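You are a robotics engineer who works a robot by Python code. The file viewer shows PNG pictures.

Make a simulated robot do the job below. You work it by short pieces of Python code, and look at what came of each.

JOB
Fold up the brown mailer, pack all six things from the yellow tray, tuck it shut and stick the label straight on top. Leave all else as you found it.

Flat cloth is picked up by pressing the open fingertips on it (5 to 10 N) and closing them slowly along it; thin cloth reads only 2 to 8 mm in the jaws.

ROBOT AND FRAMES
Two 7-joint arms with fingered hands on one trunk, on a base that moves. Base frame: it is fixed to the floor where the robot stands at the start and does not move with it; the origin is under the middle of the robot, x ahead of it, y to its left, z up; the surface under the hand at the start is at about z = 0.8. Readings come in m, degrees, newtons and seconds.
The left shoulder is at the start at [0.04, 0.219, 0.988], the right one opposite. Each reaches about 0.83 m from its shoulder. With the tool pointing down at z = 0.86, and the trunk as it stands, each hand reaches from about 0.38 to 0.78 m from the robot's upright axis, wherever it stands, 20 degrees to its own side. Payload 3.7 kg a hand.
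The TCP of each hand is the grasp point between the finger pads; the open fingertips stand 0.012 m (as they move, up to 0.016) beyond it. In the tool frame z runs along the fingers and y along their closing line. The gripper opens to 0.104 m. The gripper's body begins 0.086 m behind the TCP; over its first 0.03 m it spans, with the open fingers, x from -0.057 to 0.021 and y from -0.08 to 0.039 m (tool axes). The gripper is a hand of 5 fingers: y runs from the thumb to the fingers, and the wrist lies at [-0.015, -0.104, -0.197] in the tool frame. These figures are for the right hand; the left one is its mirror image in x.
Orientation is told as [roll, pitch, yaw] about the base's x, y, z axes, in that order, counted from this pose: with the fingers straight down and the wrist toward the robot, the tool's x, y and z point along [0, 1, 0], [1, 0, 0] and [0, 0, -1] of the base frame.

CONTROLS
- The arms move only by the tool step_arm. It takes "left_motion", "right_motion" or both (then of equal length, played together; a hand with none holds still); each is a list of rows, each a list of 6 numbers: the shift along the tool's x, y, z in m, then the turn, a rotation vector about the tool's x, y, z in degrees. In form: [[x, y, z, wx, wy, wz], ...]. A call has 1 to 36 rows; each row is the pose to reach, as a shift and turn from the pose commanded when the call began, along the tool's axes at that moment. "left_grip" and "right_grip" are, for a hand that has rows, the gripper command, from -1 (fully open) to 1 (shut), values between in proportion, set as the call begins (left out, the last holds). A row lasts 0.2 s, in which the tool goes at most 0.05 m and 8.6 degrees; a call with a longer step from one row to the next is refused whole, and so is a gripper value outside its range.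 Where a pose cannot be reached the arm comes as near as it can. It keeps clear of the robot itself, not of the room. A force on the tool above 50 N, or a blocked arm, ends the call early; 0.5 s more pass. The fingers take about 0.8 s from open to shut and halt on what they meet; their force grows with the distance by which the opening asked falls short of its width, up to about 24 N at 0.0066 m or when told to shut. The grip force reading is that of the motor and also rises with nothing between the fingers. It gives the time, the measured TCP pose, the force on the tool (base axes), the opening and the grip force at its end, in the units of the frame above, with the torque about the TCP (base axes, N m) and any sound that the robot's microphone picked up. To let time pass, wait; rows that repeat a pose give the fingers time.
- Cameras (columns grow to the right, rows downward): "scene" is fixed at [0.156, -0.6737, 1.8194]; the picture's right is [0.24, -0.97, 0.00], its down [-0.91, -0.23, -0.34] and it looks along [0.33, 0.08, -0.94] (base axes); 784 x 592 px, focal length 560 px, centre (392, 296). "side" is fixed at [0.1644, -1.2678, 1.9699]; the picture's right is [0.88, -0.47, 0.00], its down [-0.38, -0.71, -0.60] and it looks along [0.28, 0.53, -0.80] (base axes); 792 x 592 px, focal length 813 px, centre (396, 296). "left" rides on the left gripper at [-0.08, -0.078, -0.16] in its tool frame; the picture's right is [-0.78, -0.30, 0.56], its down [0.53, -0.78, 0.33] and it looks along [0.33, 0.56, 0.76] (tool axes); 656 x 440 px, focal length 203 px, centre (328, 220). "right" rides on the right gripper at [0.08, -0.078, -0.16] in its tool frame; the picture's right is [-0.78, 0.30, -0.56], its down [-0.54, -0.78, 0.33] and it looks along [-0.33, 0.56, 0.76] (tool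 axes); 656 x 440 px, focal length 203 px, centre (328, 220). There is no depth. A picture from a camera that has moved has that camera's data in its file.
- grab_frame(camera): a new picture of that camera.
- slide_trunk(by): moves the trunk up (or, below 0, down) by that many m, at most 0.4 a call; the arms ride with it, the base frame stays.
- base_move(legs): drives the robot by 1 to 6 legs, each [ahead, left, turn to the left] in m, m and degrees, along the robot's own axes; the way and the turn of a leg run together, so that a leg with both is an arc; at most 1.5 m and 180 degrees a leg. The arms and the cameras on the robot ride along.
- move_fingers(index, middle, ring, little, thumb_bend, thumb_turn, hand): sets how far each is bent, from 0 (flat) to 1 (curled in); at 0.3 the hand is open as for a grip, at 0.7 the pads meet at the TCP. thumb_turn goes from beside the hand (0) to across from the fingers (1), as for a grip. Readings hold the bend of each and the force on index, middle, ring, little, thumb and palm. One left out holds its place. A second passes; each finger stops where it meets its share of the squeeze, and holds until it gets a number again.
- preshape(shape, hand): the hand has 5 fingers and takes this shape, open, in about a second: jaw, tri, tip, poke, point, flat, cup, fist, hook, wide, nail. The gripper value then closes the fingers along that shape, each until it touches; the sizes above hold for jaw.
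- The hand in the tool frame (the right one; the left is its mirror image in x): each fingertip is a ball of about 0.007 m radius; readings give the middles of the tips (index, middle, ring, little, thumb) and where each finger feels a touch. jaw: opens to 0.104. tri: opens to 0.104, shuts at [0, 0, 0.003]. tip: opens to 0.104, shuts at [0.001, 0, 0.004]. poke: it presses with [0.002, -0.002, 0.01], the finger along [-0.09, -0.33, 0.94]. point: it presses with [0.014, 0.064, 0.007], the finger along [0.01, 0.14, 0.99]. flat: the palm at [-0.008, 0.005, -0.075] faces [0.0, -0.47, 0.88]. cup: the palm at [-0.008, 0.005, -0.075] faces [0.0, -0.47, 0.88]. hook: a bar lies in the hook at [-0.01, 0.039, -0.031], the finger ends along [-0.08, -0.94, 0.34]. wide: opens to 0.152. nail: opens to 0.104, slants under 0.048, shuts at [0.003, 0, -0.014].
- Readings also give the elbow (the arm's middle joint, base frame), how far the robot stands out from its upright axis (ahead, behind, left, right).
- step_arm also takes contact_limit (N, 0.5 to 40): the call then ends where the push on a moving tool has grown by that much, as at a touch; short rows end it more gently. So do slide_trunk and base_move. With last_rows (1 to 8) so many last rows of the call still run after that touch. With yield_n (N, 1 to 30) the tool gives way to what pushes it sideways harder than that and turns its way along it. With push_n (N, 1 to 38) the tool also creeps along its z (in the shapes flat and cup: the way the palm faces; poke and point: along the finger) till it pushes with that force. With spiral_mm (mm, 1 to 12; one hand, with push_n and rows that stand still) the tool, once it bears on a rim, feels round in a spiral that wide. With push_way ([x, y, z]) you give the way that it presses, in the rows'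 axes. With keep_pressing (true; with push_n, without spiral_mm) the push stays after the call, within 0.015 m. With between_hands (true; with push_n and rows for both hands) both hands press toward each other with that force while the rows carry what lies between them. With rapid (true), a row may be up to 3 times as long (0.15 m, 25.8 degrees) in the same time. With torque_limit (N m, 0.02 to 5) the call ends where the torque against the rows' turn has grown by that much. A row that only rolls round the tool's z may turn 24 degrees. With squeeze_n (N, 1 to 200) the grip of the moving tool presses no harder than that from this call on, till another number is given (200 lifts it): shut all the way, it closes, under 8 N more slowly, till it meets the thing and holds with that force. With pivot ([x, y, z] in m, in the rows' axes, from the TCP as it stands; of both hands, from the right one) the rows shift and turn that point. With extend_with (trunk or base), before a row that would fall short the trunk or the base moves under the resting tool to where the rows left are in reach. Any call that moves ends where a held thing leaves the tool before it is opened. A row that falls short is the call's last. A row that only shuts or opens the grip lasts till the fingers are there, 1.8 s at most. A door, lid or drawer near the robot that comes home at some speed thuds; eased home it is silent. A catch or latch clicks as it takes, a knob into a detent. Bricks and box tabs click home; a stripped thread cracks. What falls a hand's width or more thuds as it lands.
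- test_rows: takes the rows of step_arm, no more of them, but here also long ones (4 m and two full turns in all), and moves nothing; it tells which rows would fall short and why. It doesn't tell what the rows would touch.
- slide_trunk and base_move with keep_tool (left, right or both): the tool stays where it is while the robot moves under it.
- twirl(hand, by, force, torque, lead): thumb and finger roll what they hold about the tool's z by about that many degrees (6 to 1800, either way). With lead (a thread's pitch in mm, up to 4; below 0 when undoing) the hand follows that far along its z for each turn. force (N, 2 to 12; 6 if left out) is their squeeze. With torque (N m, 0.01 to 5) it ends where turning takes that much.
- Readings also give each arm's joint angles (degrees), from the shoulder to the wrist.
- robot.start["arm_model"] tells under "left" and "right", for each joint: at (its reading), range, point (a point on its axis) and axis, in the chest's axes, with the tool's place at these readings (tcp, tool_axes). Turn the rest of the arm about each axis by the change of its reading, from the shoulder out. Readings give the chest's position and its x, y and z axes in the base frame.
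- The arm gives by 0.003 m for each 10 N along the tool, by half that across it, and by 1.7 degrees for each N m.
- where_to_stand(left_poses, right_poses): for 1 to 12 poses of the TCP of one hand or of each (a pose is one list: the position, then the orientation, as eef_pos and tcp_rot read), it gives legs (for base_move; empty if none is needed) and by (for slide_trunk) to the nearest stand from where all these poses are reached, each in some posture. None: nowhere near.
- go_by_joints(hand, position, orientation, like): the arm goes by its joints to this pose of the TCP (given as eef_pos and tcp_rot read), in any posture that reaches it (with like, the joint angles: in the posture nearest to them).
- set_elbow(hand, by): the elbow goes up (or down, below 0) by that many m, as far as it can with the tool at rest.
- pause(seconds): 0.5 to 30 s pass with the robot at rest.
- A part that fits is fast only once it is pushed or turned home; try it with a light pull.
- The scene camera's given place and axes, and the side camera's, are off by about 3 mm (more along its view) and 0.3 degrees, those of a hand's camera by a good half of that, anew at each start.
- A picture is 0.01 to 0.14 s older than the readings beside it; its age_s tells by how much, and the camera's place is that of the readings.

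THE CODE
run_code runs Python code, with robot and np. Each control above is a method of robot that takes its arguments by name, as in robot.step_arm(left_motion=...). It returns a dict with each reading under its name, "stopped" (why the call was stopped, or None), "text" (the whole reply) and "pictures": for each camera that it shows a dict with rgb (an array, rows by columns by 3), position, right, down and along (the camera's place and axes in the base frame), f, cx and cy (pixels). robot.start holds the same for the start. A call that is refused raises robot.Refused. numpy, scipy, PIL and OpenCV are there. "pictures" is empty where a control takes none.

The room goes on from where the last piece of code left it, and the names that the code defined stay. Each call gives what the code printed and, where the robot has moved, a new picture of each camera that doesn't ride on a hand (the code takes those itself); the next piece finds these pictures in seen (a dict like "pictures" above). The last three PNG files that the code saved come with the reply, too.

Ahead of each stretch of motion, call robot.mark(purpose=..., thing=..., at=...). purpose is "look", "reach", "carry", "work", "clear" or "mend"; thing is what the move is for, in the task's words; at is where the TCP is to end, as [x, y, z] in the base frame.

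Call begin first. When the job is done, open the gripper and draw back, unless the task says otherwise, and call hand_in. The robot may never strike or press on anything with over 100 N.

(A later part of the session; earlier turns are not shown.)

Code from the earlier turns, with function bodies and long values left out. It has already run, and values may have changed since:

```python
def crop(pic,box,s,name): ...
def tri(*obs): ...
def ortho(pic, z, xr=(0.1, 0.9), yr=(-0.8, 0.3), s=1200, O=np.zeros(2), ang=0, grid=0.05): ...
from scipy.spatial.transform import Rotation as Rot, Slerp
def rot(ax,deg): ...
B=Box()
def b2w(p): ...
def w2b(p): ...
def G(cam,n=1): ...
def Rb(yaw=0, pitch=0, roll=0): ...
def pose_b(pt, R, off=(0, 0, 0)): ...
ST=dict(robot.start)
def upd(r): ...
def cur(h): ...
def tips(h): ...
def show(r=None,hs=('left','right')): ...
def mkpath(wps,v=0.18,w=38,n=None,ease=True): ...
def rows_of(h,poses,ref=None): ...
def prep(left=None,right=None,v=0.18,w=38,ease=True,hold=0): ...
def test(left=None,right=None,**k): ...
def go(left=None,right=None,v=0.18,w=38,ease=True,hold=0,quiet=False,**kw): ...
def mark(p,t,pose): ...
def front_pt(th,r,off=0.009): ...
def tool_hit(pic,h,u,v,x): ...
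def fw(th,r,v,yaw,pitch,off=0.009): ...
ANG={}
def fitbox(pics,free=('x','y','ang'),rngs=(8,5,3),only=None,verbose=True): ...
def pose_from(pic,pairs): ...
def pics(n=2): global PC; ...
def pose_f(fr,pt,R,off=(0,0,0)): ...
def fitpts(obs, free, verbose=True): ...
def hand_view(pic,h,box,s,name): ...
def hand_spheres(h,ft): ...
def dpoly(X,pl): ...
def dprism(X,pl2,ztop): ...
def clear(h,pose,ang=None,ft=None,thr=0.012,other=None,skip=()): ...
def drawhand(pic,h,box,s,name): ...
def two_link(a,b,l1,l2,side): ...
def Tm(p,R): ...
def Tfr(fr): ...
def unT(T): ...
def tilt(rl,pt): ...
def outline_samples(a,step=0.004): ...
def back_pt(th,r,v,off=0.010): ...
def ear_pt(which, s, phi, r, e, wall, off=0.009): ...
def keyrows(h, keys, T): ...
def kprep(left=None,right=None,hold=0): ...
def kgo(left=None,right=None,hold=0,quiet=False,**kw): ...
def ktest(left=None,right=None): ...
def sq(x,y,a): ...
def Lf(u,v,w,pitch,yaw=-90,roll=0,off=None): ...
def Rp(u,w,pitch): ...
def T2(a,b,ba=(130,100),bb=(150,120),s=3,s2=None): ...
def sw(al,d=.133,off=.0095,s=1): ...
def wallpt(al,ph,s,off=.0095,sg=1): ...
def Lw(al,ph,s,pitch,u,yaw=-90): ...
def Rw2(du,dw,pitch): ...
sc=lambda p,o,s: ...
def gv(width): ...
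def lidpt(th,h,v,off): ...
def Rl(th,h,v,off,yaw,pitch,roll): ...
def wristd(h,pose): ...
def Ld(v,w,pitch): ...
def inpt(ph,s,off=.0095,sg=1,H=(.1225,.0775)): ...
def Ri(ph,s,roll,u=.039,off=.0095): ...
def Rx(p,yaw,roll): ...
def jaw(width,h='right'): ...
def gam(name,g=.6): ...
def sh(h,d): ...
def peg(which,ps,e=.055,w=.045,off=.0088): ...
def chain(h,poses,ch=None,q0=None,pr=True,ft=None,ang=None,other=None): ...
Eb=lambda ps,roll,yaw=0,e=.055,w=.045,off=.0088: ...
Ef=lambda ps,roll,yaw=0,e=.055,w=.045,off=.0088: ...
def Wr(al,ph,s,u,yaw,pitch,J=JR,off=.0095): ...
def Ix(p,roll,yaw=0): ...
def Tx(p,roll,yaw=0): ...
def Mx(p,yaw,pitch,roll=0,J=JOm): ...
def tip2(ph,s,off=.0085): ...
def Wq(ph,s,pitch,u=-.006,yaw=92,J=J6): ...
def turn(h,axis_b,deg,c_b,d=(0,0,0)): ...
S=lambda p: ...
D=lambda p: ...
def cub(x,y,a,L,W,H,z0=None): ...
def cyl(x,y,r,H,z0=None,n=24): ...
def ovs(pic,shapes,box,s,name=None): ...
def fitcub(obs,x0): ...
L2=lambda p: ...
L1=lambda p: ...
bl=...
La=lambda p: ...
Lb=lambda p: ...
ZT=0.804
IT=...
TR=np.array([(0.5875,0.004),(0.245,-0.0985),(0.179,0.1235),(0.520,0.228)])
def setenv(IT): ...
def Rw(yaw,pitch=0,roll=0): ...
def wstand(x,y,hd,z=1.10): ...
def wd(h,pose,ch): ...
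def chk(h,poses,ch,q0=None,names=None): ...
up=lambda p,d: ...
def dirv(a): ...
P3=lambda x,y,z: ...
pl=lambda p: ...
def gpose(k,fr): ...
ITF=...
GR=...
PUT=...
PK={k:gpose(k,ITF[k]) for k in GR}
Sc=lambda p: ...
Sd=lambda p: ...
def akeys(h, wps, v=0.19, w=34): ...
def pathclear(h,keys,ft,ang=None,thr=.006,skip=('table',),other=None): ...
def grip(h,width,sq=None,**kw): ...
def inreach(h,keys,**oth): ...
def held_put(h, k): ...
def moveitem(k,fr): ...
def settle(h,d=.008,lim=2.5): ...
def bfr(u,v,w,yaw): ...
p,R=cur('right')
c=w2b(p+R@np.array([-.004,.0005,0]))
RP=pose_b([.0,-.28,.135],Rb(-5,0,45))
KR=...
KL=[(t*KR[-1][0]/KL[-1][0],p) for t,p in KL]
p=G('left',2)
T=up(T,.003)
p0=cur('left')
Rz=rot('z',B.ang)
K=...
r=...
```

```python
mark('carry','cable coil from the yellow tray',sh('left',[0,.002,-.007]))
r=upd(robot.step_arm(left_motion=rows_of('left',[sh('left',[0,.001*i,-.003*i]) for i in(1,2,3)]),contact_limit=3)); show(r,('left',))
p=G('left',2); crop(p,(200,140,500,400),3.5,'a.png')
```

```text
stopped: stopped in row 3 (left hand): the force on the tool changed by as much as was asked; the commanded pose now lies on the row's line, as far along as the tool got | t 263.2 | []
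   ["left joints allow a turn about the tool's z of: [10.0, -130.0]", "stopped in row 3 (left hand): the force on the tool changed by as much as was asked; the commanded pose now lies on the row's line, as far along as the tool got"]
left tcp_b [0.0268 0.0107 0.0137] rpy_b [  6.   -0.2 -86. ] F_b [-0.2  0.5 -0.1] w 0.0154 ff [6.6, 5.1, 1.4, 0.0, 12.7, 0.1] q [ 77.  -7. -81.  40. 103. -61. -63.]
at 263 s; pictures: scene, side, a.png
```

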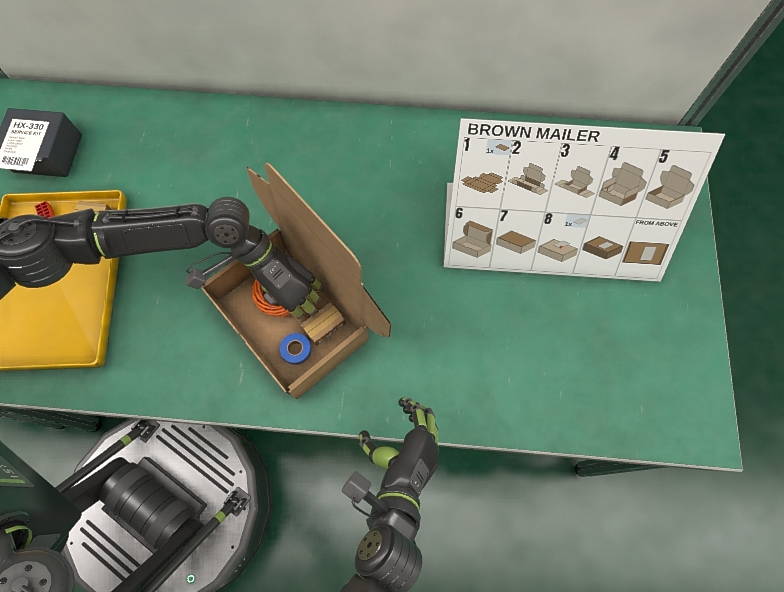

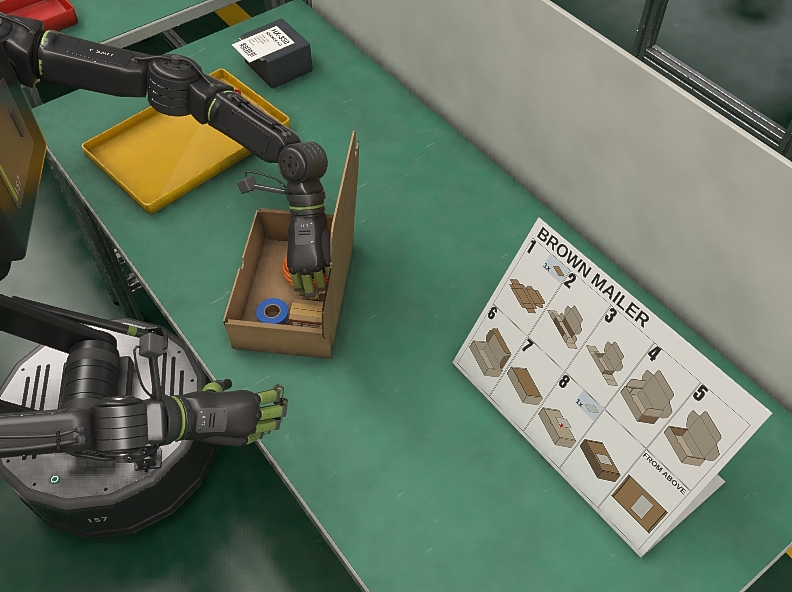

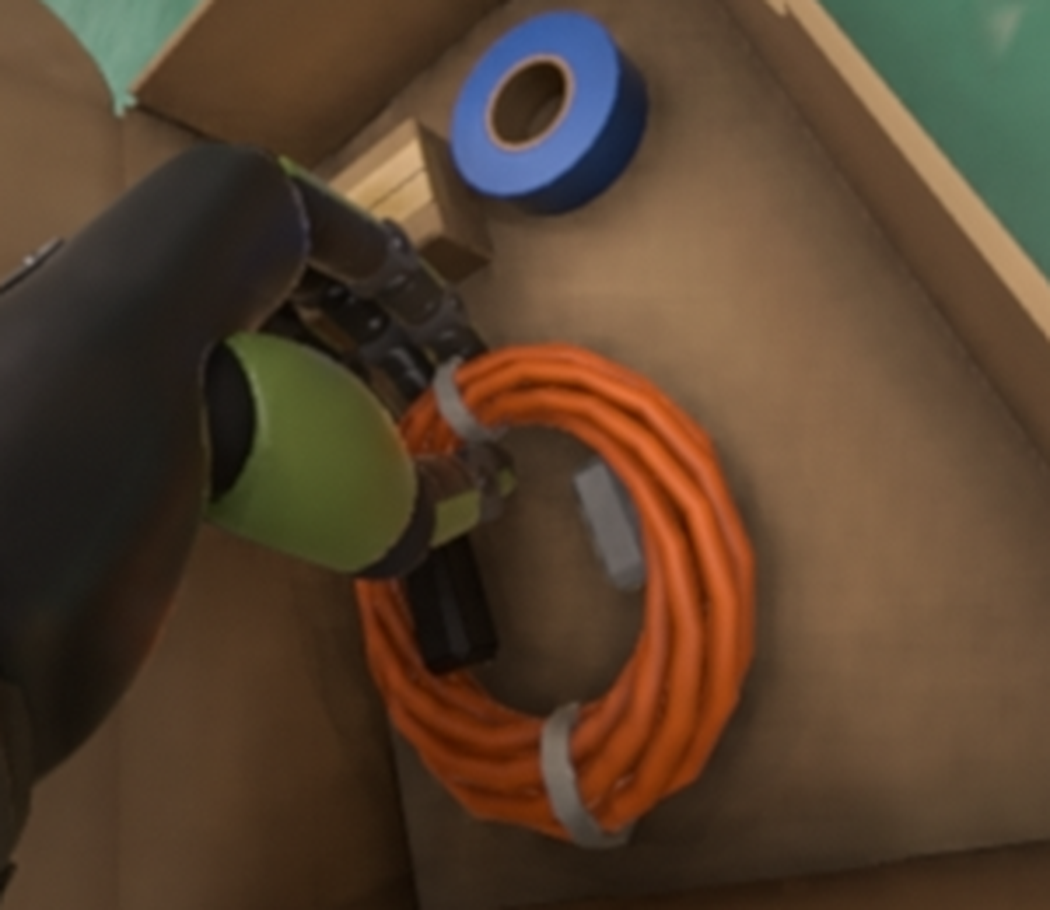

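```python
moveitem('coil',bfr(.025,.051,0,-86))
mark('clear','cable coil',sh('left',[-.004,.003,.05]))
r=kgo(left=[(0.2,sh('left',[0,.001,0])),(0.4,sh('left',[0,.002,.004])),(0.8,sh('left',[-.005,.004,.05]))],left_grip=gv(.029))
PK['carton2']=gpose('carton2',ITF['carton2'])
K=akeys('left',[pose_b([-.025,.04,.115],Rb(-70,0,4)),pose_b([-.11,.25,.135],Rb(-10,-5,0)),(up(PK['carton2'],.06)),(up(PK['carton2'],.024),'v',.08)],w=40)
pathclear('left',K,jaw(.049,'left'),thr=.005)
if inreach('left',K):
    mark('reach','second carton in the yellow tray',PK['carton2'])
    r=kgo(left=K,left_grip=gv(.049)); print(np.round(cur('left')[0]-K[-1][1][0],4))
    p=G('left',2); ovs(p,list(IT.values())+[np.r_[np.c_[TR,[.833]*4],np.c_[TR,[.804]*4]]],(200,140,500,400),3.5,'a.png'); ovs(G('scene',2),IT.values(),(150,200,420,420),3.5,'b.png')
```

```text
stopped: None | t 264.5 | []
   ["left joints allow a turn about the tool's z of: [10.0, -140.0]"]
left tcp_b [0.0207 0.0134 0.0643] rpy_b [  6.   -0.2 -86. ] F_b [ 1.   0.7 -1.2] w 0.0294 ff [0.1, 0.0, 0.1, 0.0, 0.0, 0.0] q [ 83.  -4. -83.  48. 106. -63. -57.]
22 rows: every row is in reach
stopped: None | t 270.0 | []
   ["left joints allow a turn about the tool's z of: [250.0, -80.0]"]
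left tcp_b [-0.153   0.4211  0.0456] rpy_b [ -0.  -10.2  43. ] F_b [ 0.8 -0.1  1. ] w 0.0482 ff [0.0, 0.1, 0.0, 0.0, 0.0, 0.0] q [  87.   62. -105.  126.   31.  -84.  103.]
[ 0.0009 -0.0011 -0.0014]
at 270 s; pictures: scene, side, a.png, b.png
```

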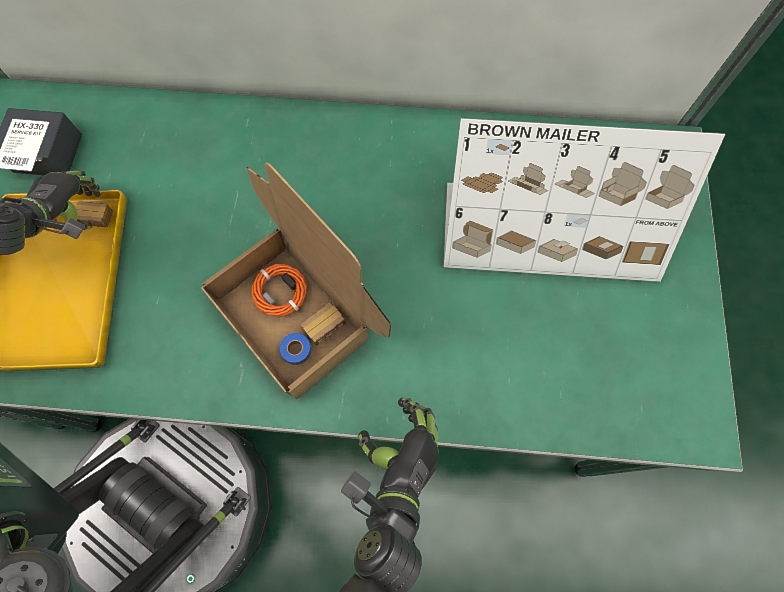

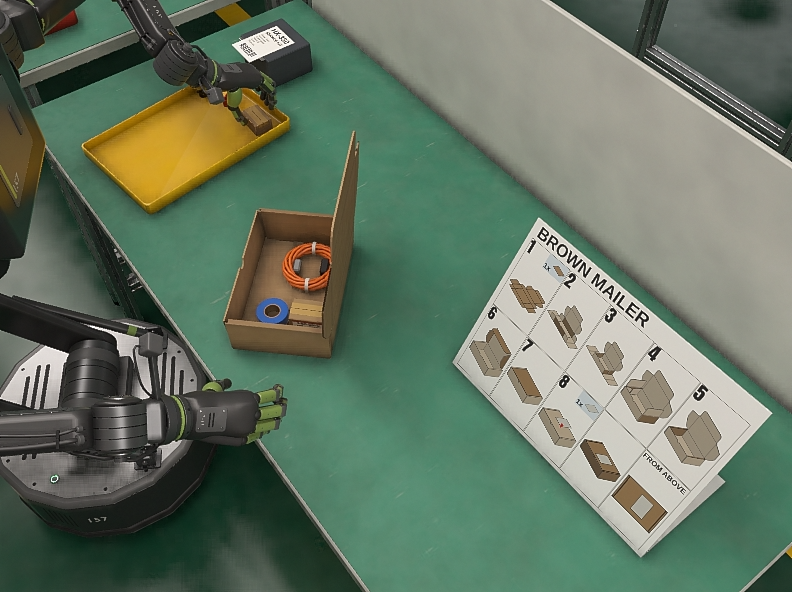

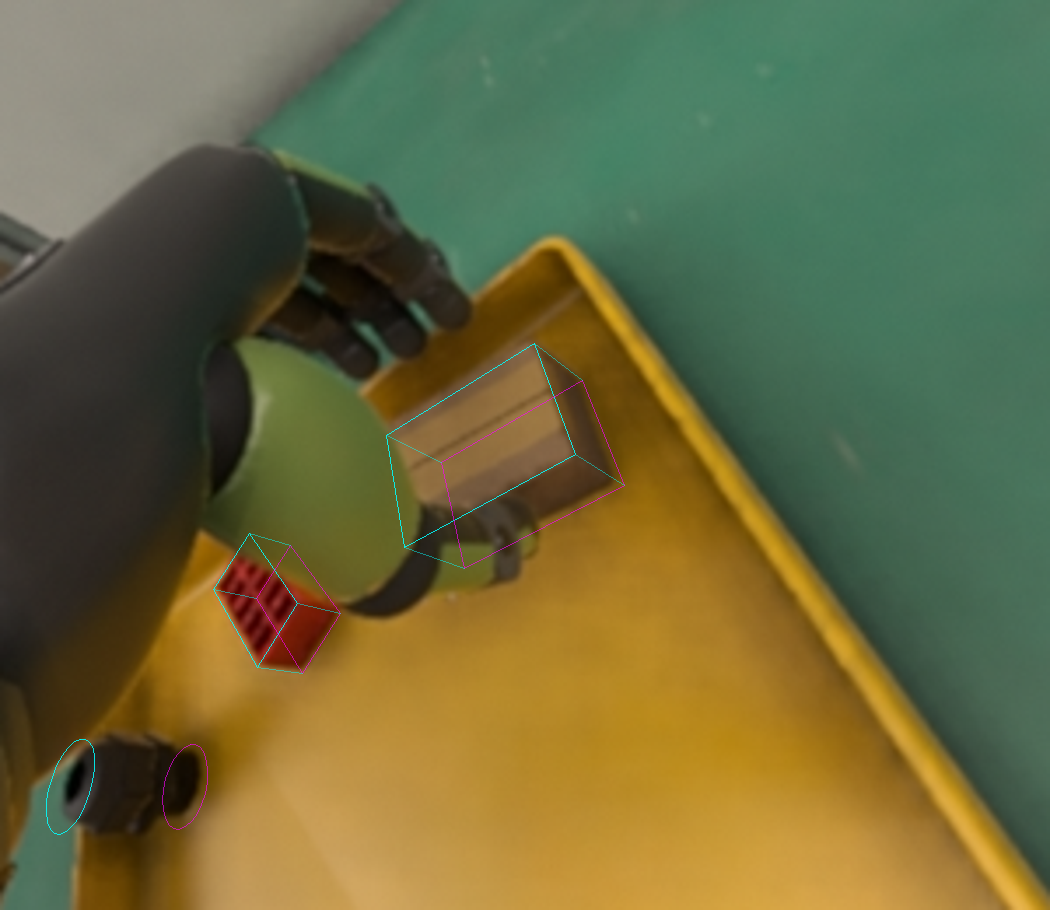

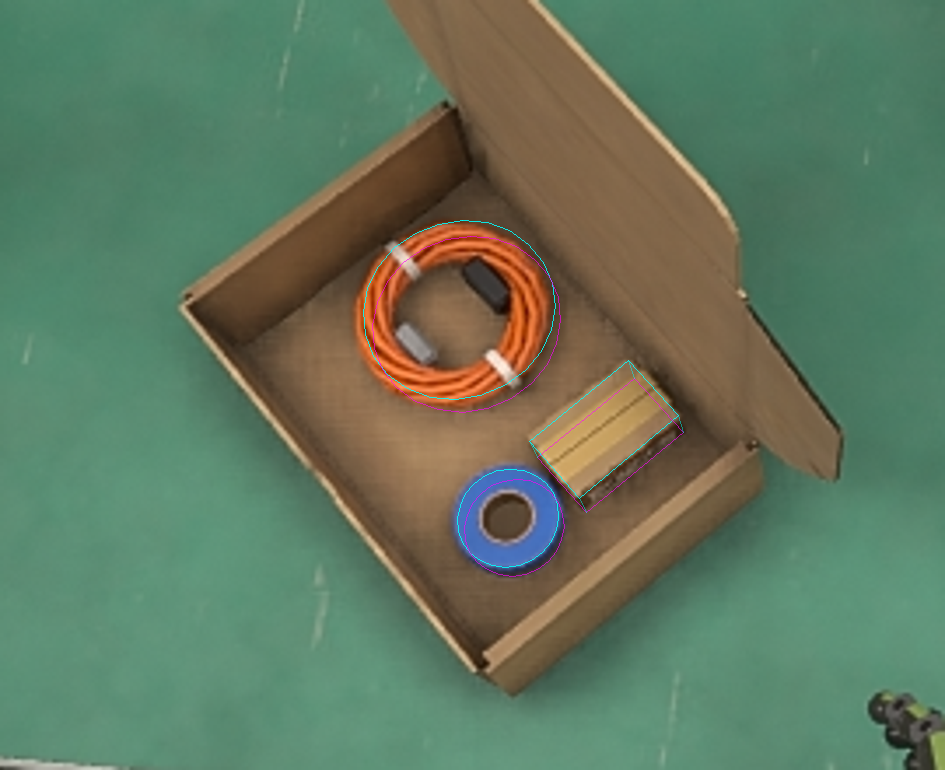

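```python
moveitem('coil',bfr(.0215,.052,0,-86)); PL_c2=p
mark('reach','second carton in the yellow tray',PK['carton2'])
p0=cur('left'); T=PK['carton2']
r=upd(robot.step_arm(left_motion=rows_of('left',[(p0[0]+(T[0]-p0[0])*f,T[1]) for f in(.25,.5,.75,1)]),contact_limit=3)); show(r,('left',))
if not r['stopped']:
    r=grip('left',.022,12); print(ST['left_fingertips'],ST['left_touch'])
    if 0.028<ST['left_width']<0.042 and ST['left_finger forces'][4]>6:
        PUT['carton2']=bfr(.026,-.055,.029,-4)
        T=up(held_put('left','carton2'),-.001); p0=cur('left')
        print(np.round(w2b(T[0]),4),clear('left',T,ANG,None,thr=.009,skip=('table',)))
        K=akeys('left',[(up(p0,.05),'v',.11),pose_b([-.10,.19,.125],Rb(18,-10,0)),(T[0]+Rz@np.array([-.02,.02,.068]),T[1]),(T[0]+Rz@np.array([-.002,0,.025]),T[1]),(T,'v',.05)],v=.18)
        pathclear('left',K,None,skip=('table','carton2'),other=(cur('right'),None))
        if inreach('left',K):
            mark('carry','second carton from the yellow tray',T)
            r=kgo(left=K); print(np.round(cur('left')[0]-T[0],4))
p=G('left',2); crop(p,(200,140,500,400),3.5,'a.png')
```

```text
stopped: None | t 271.4 | []
   ["left joints allow a turn about the tool's z of: [70.0, -80.0]"]
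left tcp_b [-0.1543  0.421   0.0231] rpy_b [ 0.  -9.9 43.2] F_b [ 0.8 -0.9 -0.1] w 0.0482 ff [0.0, 0.0, 0.0, 0.0, 0.1, 0.0] q [  84.   61. -106.  124.   28.  -83.  105.]
stopped: None | t 272.5 | [('left_mean force', [0.01, -0.01, 0.14]), ('right_mean force', [-0.24, 0.33, -0.2])]
   ["left joints allow a turn about the tool's z of: [70.0, -80.0]"]
left tcp_b [-0.1544  0.4211  0.023 ] rpy_b [ 0.1 -9.9 43.2] F_b [ 1.2 -0.  -0.4] w 0.0375 ff [6.1, 2.9, 2.3, 0.0, 11.1, 0.0] q [  84.   61. -106.  124.   28.  -83.  105.]
[[-0.0062, 0.026, 0.0038], [0.0104, 0.0254, 0.0026], [0.0276, 0.0247, -0.0004], [0.0427, 0.0231, -0.0119], [-0.0012, -0.0253, 0.0035]] [[-0.0069, 0.021, 0.0026], [0.0105, 0.0193, 0.0016], [0.0282, 0.0197, 0.0003], None, [-0.0005, -0.0194, 0.0032]]
[ 0.0241 -0.0633  0.0487] carton1:{'thumbtip': 6} lid:{'middle': 5}
20 [ 0.024 -0.063  0.049] lid:{'middle': 5}
21 rows: every row is in reach
stopped: None | t 277.5 | []
   ["left joints allow a turn about the tool's z of: [90.0, -20.0]"]
left tcp_b [ 0.0253 -0.0621  0.0496] rpy_b [ -0.2 -10.   -3.8] F_b [ 0.1 -0.7 -0.6] w 0.0362 ff [5.7, 3.1, 2.0, 0.1, 10.5, 0.0] q [ 81. -13. -94.  67.  38. -68.  76.]
[0.0017 0.0003 0.0009]
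at 278 s; pictures: scene, side, a.png
```

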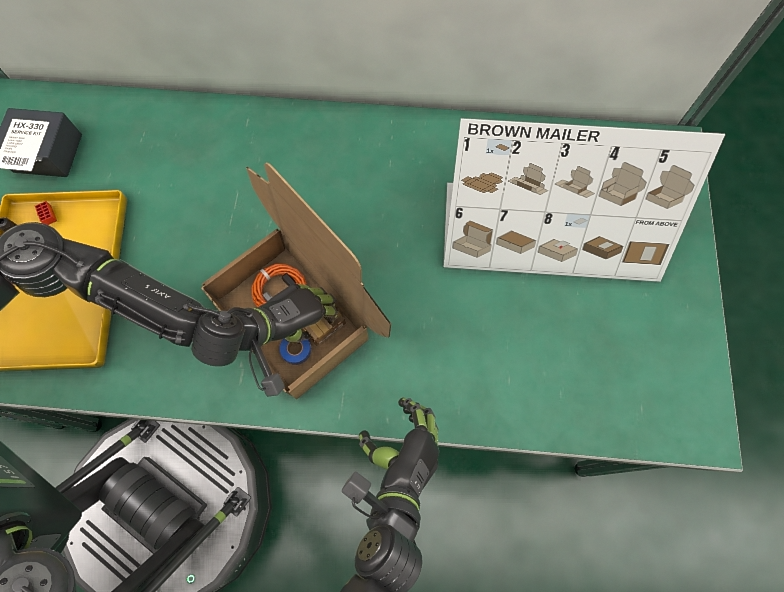

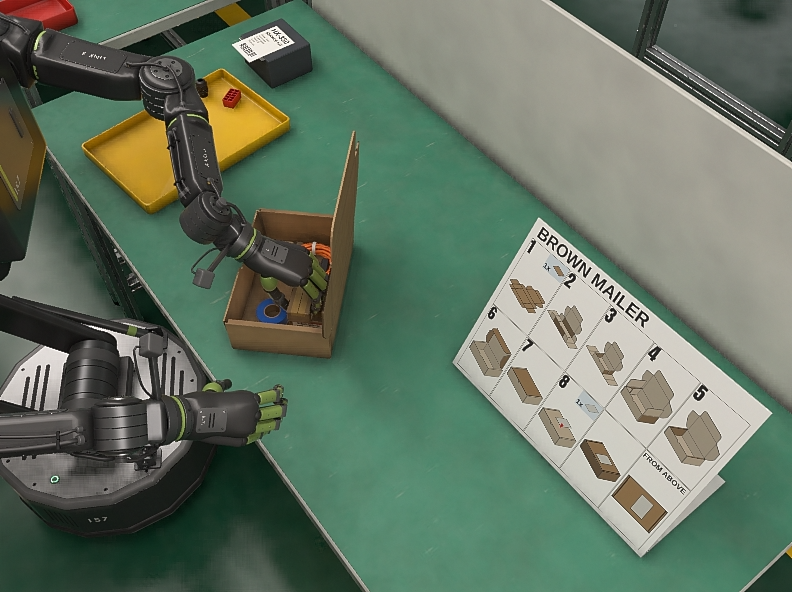

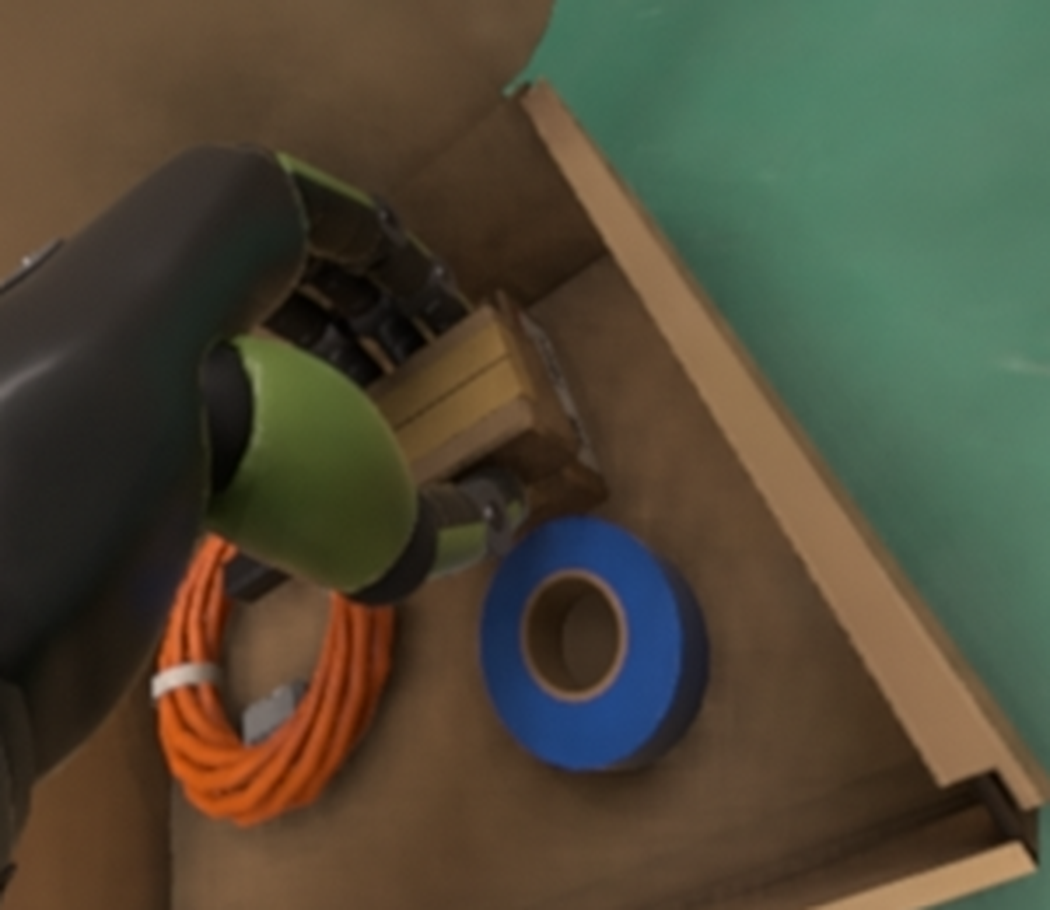

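```python
moveitem('carton2',bfr(.027,-.054,.029,-4))
PK['block']=gpose('block',ITF['block'])
K=akeys('left',[(sh('left',[-.001,0,-.0015]),'v',.01),(sh('left',[-.002,0,.002]),'v',.02),(sh('left',[-.008,.003,.04]),'v',.12),pose_b([-.04,.05,.125],Rb(-6,-7,0)),pose_b([-.15,.36,.135],Rb(-11,-2,0)),up(PK['block'],.085)],v=.21)
pathclear('left',K,jaw(.046,'left'),thr=.004)
if inreach('left',K):
    mark('reach','terminal block in the yellow tray',PK['block'])
    r=kgo(left=K,left_grip=gv(.046))
    r=upd(robot.preshape(shape='tip',hand='left')); show(r,('left',)); print(ST['left_fingertips'])
    TIPO=np.array(ST['left_fingertips'])
    p=G('left',2); ovs(p,list(IT.values()),(200,140,500,400),3.5,'a.png'); ovs(G('scene',2),IT.values(),(150,200,420,420),3.5,'b.png'); PL_b=p
    crop(p,(0,0,656,440),1.8,'c.png')
```

```text
0 [ 0.025 -0.062  0.048] carton2:{'indextip': 2, 'middletip': 2, 'ringtip': 3} lid:{'middle': 4}
1 [ 0.024 -0.062  0.049] carton2:{'indextip': 1, 'middletip': 1, 'ringtip': 2}
2 [ 0.022 -0.062  0.062] carton2:{'middletip': 2, 'indextip': 2}
20 rows: every row is in reach
stopped: None | t 282.6 | []
   ["left joints allow a turn about the tool's z of: [170.0, -160.0]"]
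left tcp_b [-0.2295  0.4983  0.1042] rpy_b [  0.1  -0.1 -13.2] F_b [ 0.9 -0.1  0. ] w 0.0454 ff [0.0, 0.0, 0.0, 0.0, 0.0, 0.0] q [ 79.  93. -80. 114.  94. -52.  -7.]
stopped: None | t 283.5 | []
left tcp_b [-0.2297  0.4983  0.1044] rpy_b [  0.1  -0.1 -13.2] F_b [0.5 0.5 0.6] w 0.0917 ff [0.0, 0.0, 0.0, 0.0, 0.1, 0.0] q [ 79.  93. -80. 114.  94. -52.  -6.]
[[-0.0003, 0.0583, 0.0007], [0.0092, -0.0027, -0.0449], [0.0251, -0.0084, -0.0499], [0.0362, -0.009, -0.0571], [-0.0006, -0.0585, 0.0024]]
at 286 s; pictures: scene, side, a.png, b.png, c.png
```

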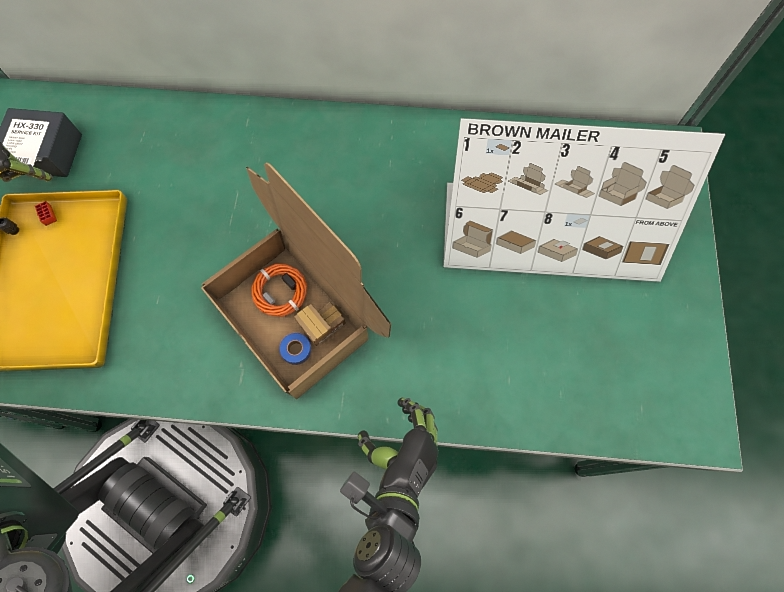

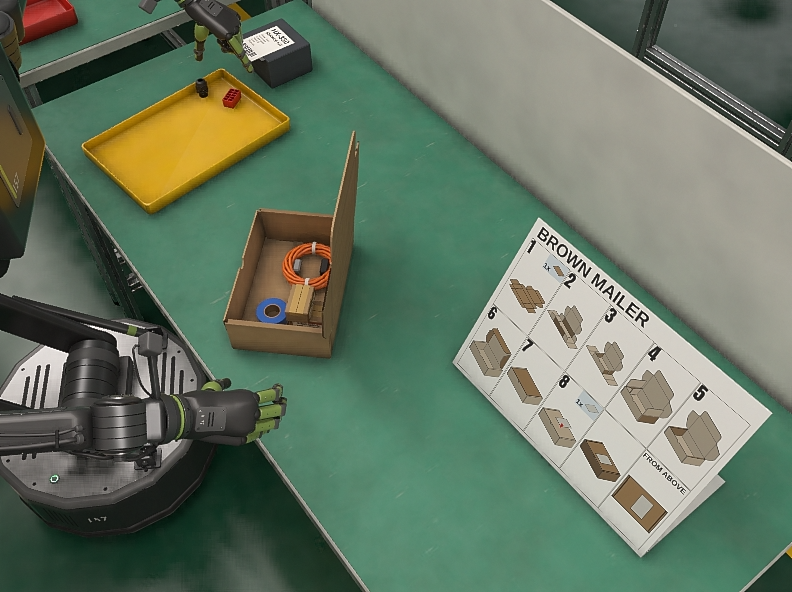

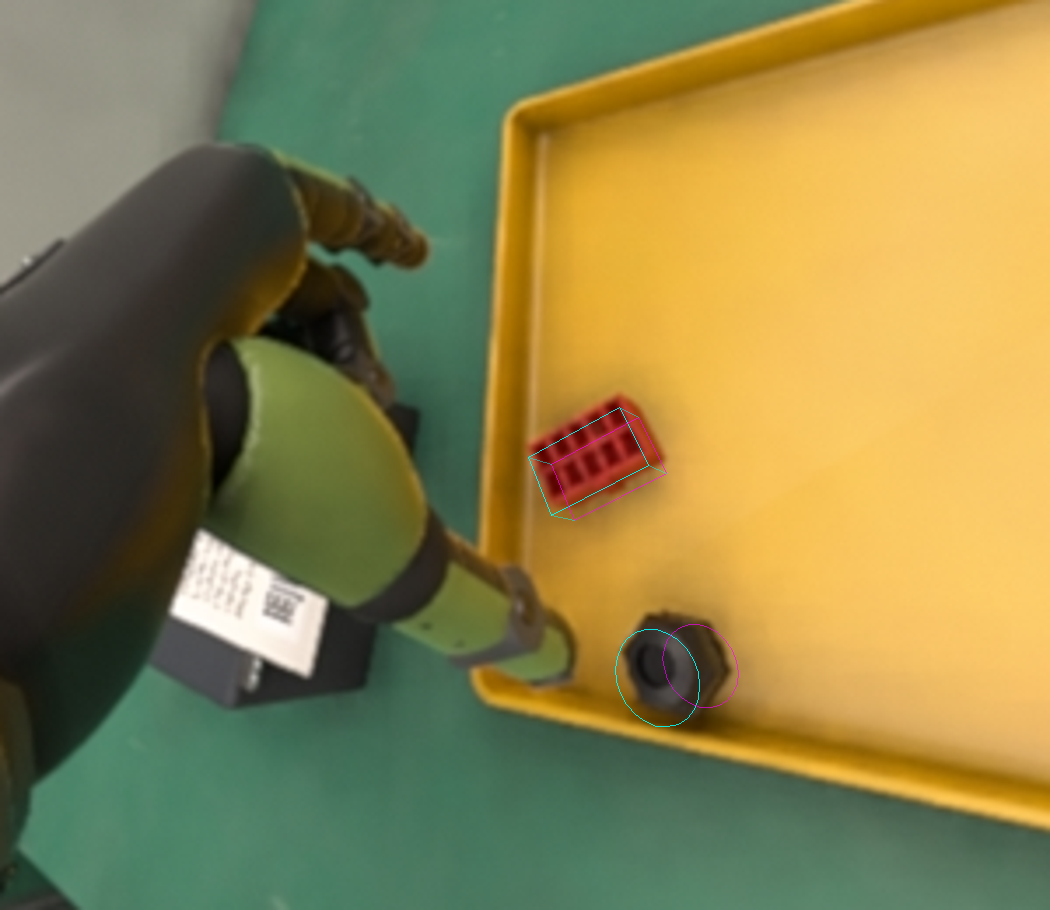

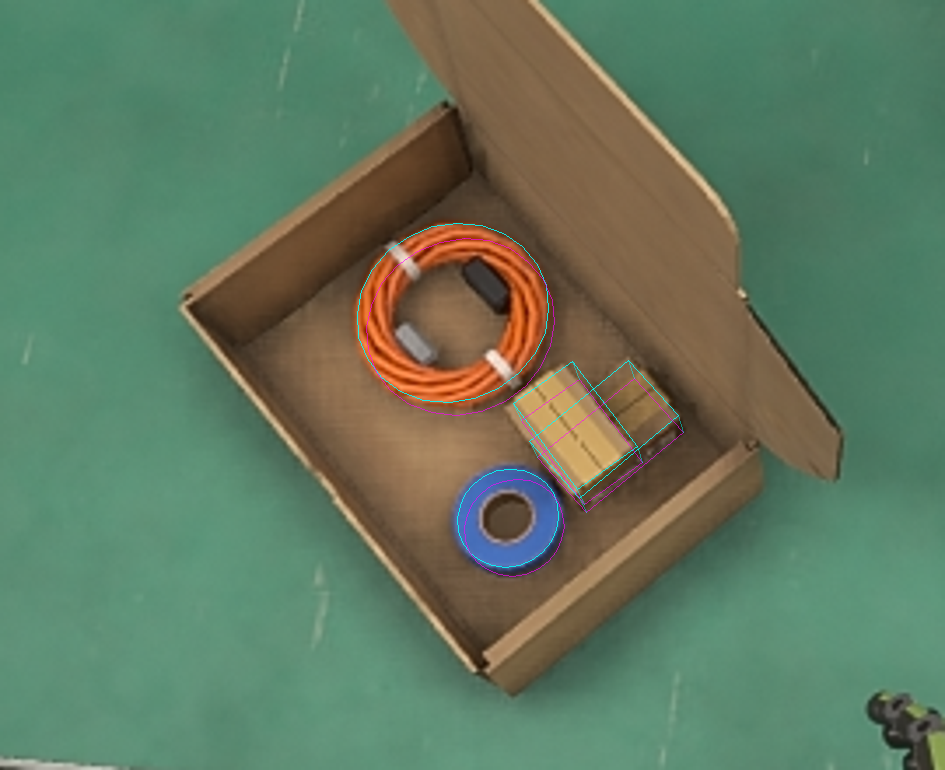

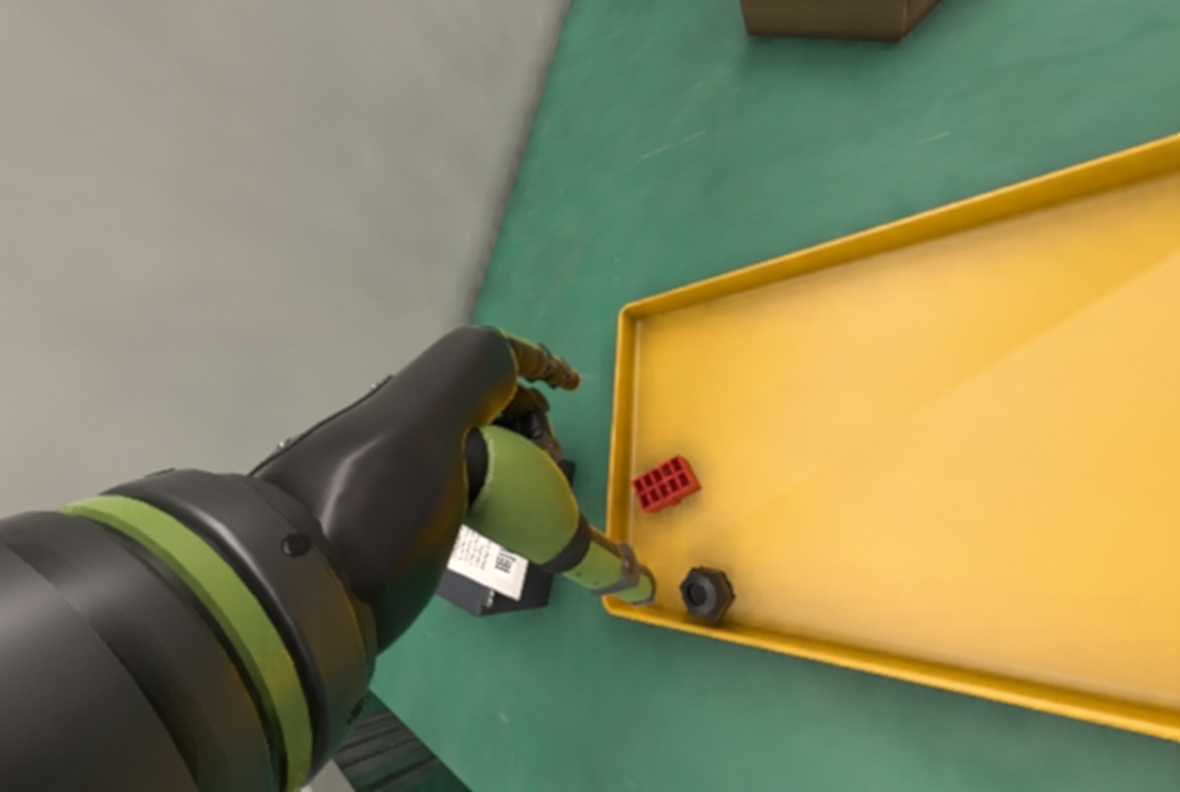

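```python
Hb=lambda pic,p:(pic,*sc(p,(200,140),3.5))
bl=fitcub([(0,S((208,153))),(1,S((274,125))),(2,S((308,215))),(3,S((243,243))),(6,S((343,245))),(7,S((278,275))),(0,D((858,155))),(1,D((912,166))),(2,D((866,232))),(3,D((810,218))),(6,D((870,268))),(7,D((817,257))),(1,Hb(PL_b,(528,447))),(2,Hb(PL_b,(621,394))),(3,Hb(PL_b,(650,452))),(0,Hb(PL_b,(550,505))),(7,Hb(PL_b,(666,462)))],bl)
print('gland top',tri(Hb(PL_b,(650,665)),Hb(PL_c2,(74,783)),D((688,108))))
print('gland mid',tri(Hb(PL_b,(685,662)),Hb(PL_c2,(145,782)),D((700,160))))
moveitem('carton2',bfr(.0255,-.052,.029,-4))
IT['block']=cub(*bl); ITF['block']=(P3(bl[0],bl[1],ZT),bl[2]-90); setenv(IT)
def tipft(w):
    X=TIPO.copy(); X[0]=[0,w/2+.007,.0035]; X[4]=[0,-w/2-.007,.003]; return X
GR['block']=((0,0,.0145),0,0); PK['block']=gpose('block',ITF['block'])
print(clear('left',PK['block'],None,tipft(.036),thr=.009,skip=('table',)))
PUT['block']=bfr(-.036,-.002,0,-12); print(clear('left',gpose('block',PUT['block']),ANG,tipft(.03),thr=.009,skip=('table',)))
PUT['block']=bfr(-.034,-.008,0,-35); print(clear('left',gpose('block',PUT['block']),ANG,tipft(.03),thr=.009,skip=('table',)))
```

```text
[5.0870e-01 1.3910e-01 4.2551e+01 4.0000e-02 2.2400e-02 2.2600e-02] 1.18
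gland top (array([0.4613064 , 0.19057709, 0.84739642]), [array([1.7, 0.8]), array([-0.9,  0. ]), array([0.8, 0. ])])
gland mid (array([0.46074201, 0.19075748, 0.82200366]), [array([0. , 0.2]), array([-0.5,  1. ]), array([0.6, 0.1])])
trayfloor:{'thumbtip': 3, 'indextip': 4} rim3:{'ring': 3, 'middle': 4} block:{'thumbtip': 6, 'indextip': 6}
carton2:{'index': -3} coil:{'middle': 7} base:{'thumbtip': 1, 'indextip': 1} front:{'thumb': 3}
carton1:{'index': 4, 'middle': 8} carton2:{'index': -1, 'middle': -1} tape:{'index': 1, 'indextip': 6} base:{'thumbtip': 1, 'indextip': 1} front:{'thumb': 8}
at 286 s; pictures: none, as the robot has not moved
```

```python
IT['gland']=cyl(.461,.1907,.0125,.0435); ITF['gland']=(P3(.461,.1907,ZT),17); setenv(IT)
GR['block']=((0,0,.0155),2,8); PK['block']=gpose('block',ITF['block'])
print(clear('left',PK['block'],None,tipft(.036),thr=.009,skip=('table',)))
PUT['block']=bfr(-.036,-.001,0,4); print(clear('left',gpose('block',PUT['block']),ANG,tipft(.03),thr=.009,skip=('table',)))
K=akeys('left',[(up(PK['block'],.04),'v',.08),(PK['block'],'v',.05)])
if inreach('left',K):
    mark('reach','terminal block in the yellow tray',PK['block'])
    r=kgo(left=K,left_grip=gv(.036)); print(np.round(cur('left')[0]-K[-1][1][0],4),ST['left_fingertips'])
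    if max(ST['left_finger forces'])<1:
        r=grip('left',.006,10); print(ST['left_fingertips'],ST['left_touch'])
    p=G('left',2); ovs(p,list(IT.values()),(200,140,500,400),3.5,'a.png')
```

```text
trayfloor:{'indextip': 4, 'thumbtip': 5} rim3:{'middle': 6, 'ring': 7} block:{'thumbtip': 6, 'indextip': 6}
carton2:{'index': 2} coil:{'index': 1, 'indextip': 3, 'middle': 6} base:{'indextip': 2, 'thumbtip': 3} front:{'thumb': 6}
8 rows: every row is in reach
stopped: None | t 290.6 | []
   ["left joints allow a turn about the tool's z of: [180.0, -150.0]"]
left tcp_b [-0.231   0.4972  0.0166] rpy_b [  8.3   2.2 -13.6] F_b [ 0.1 -0.1 -0.6] w 0.0367 ff [0.4, 0.0, 0.0, 0.0, 0.1, 0.1] q [ 69.  89. -87. 116.  70. -40.   5.]
[-0.002   0.0013 -0.0004] [[0.0003, 0.0236, 0.0039], [0.0089, -0.0045, -0.047], [0.0252, -0.0069, -0.0545], [0.0362, -0.0079, -0.0611], [0.0002, -0.026, 0.0029]]
stopped: None | t 291.9 | [('left_mean force', [-0.08, -0.21, 0.57]), ('right_mean force', [0.05, 0.04, -0.13])]
   ["left joints allow a turn about the tool's z of: [180.0, -150.0]"]
left tcp_b [-0.2311  0.4971  0.0165] rpy_b [  8.4   2.1 -13.6] F_b [-0.   0.4 -0.5] w 0.0221 ff [8.7, 0.1, 0.1, 0.0, 8.8, 0.1] q [ 69.  89. -87. 116.  70. -40.   5.]
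[[-0.0013, 0.0169, 0.0036], [0.0085, -0.0043, -0.053], [0.0248, -0.0077, -0.061], [0.0361, -0.0078, -0.0659], [0.0001, -0.0175, 0.0026]] [[-0.0007, 0.0131, 0.004], None, None, None, [0.0003, -0.0107, 0.0027]]
at 292 s; pictures: scene, side, a.png
```

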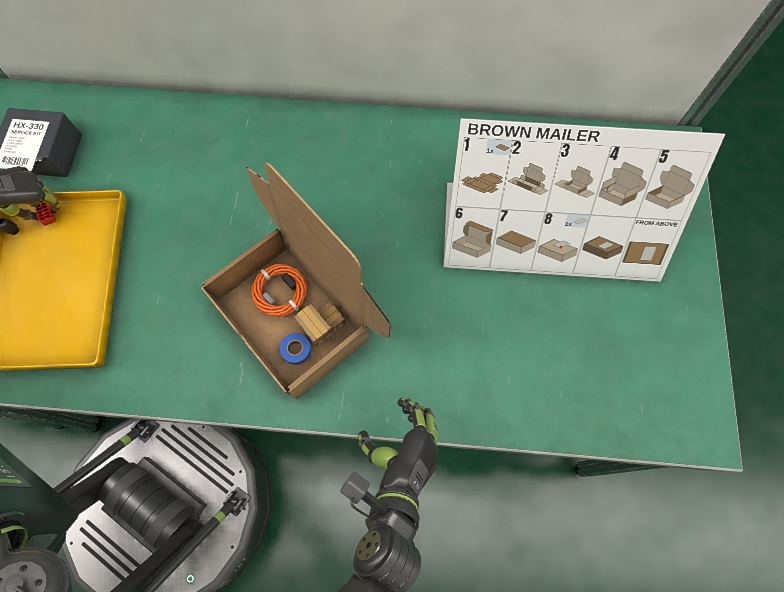

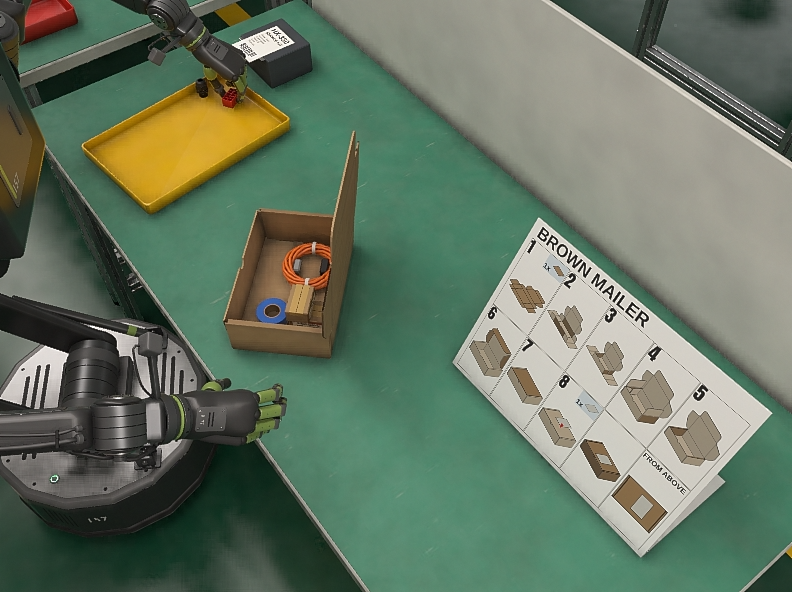

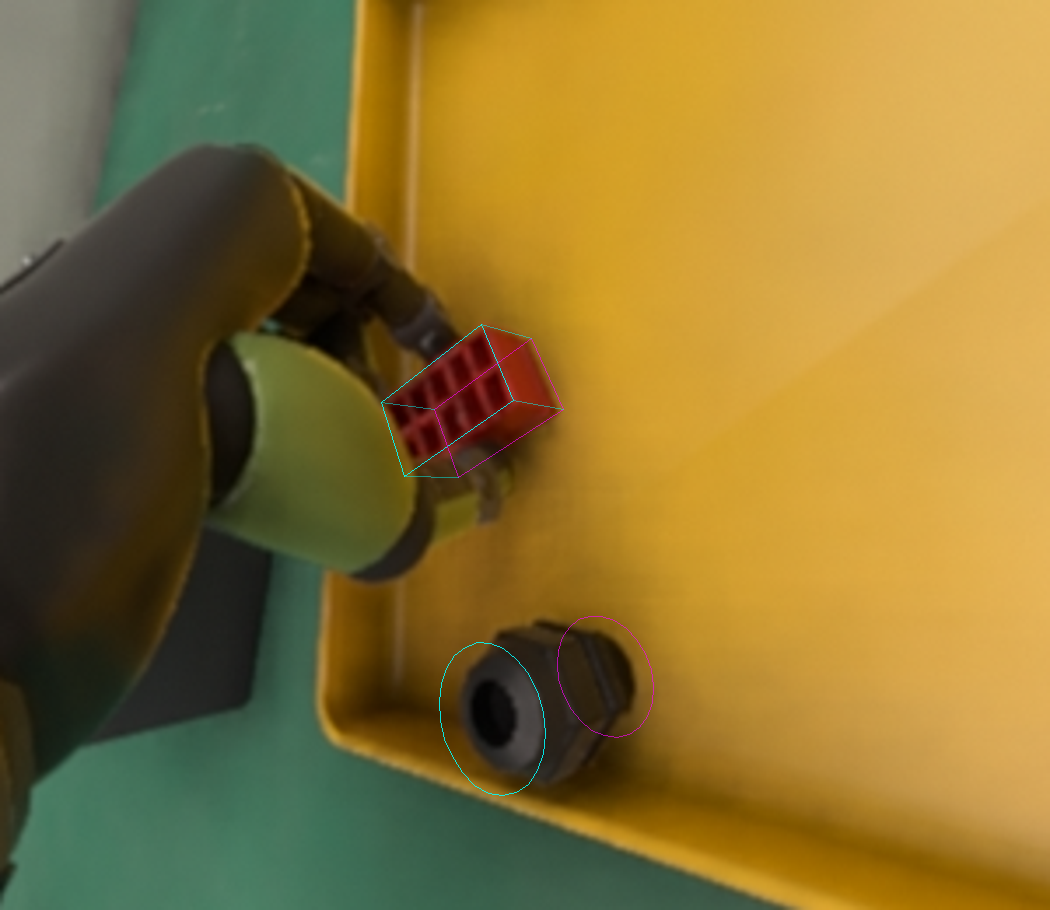

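```python
PL_g=p
PUT['block']=bfr(-.039,-.002,0,4)
T=held_put('left','block'); T=(T[0]+[-.001,0,0],T[1]); p0=cur('left')
print(np.round(w2b(T[0]),4),clear('left',T,ANG,None,thr=.009,skip=('table',)))
K=akeys('left',[(up(p0,.055),'v',.12),pose_b([-.12,.24,.125],Rb(-6,2,8)),(T[0]+Rz@np.array([-.004,.02,.098]),T[1]),(up(T,.035),'v',.14),(T,'v',.055)],v=.2)
pathclear('left',K,None,skip=('table','block'),thr=.004)
if inreach('left',K):
    mark('carry','terminal block from the yellow tray',T)
    r=kgo(left=K); print(np.round(cur('left')[0]-T[0],4))
p=G('left',2); crop(p,(200,140,500,400),3.5,'a.png')
ortho(PL_b,0.83,(.43,.49),(.16,.22),10000,grid=0.01).save('b.png'); ortho(PL_g,0.83,(.43,.49),(.16,.22),10000,grid=0.01).save('c.png')
```

```text
[-0.0422 -0.0034  0.0142] carton2:{'index': 4} coil:{'middle': 7} base:{'indextip': 1, 'thumbtip': 3} front:{'thumb': 2}
19 [-0.042 -0.003  0.044] front:{'thumb': 4}
20 [-0.042 -0.003  0.03 ] front:{'thumb': 3}
21 [-0.042 -0.003  0.019] front:{'thumb': 2}
22 [-0.042 -0.003  0.014] base:{'indextip': 1, 'thumbtip': 3} front:{'thumb': 2}
23 rows: every row is in reach
stopped: None | t 297.7 | []
   ["left joints allow a turn about the tool's z of: [110.0, -40.0]"]
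left tcp_b [-0.0392  0.0014  0.0165] rpy_b [8.4 2.1 3.9] F_b [1.6 0.3 0.5] w 0.0221 ff [8.7, 0.0, 0.0, 0.0, 8.7, 0.0] q [ 79.  -8. -94.  77.  44. -85.  77.]
[0.0052 0.0023 0.0023]
at 298 s; pictures: scene, side, a.png, b.png, c.png
```

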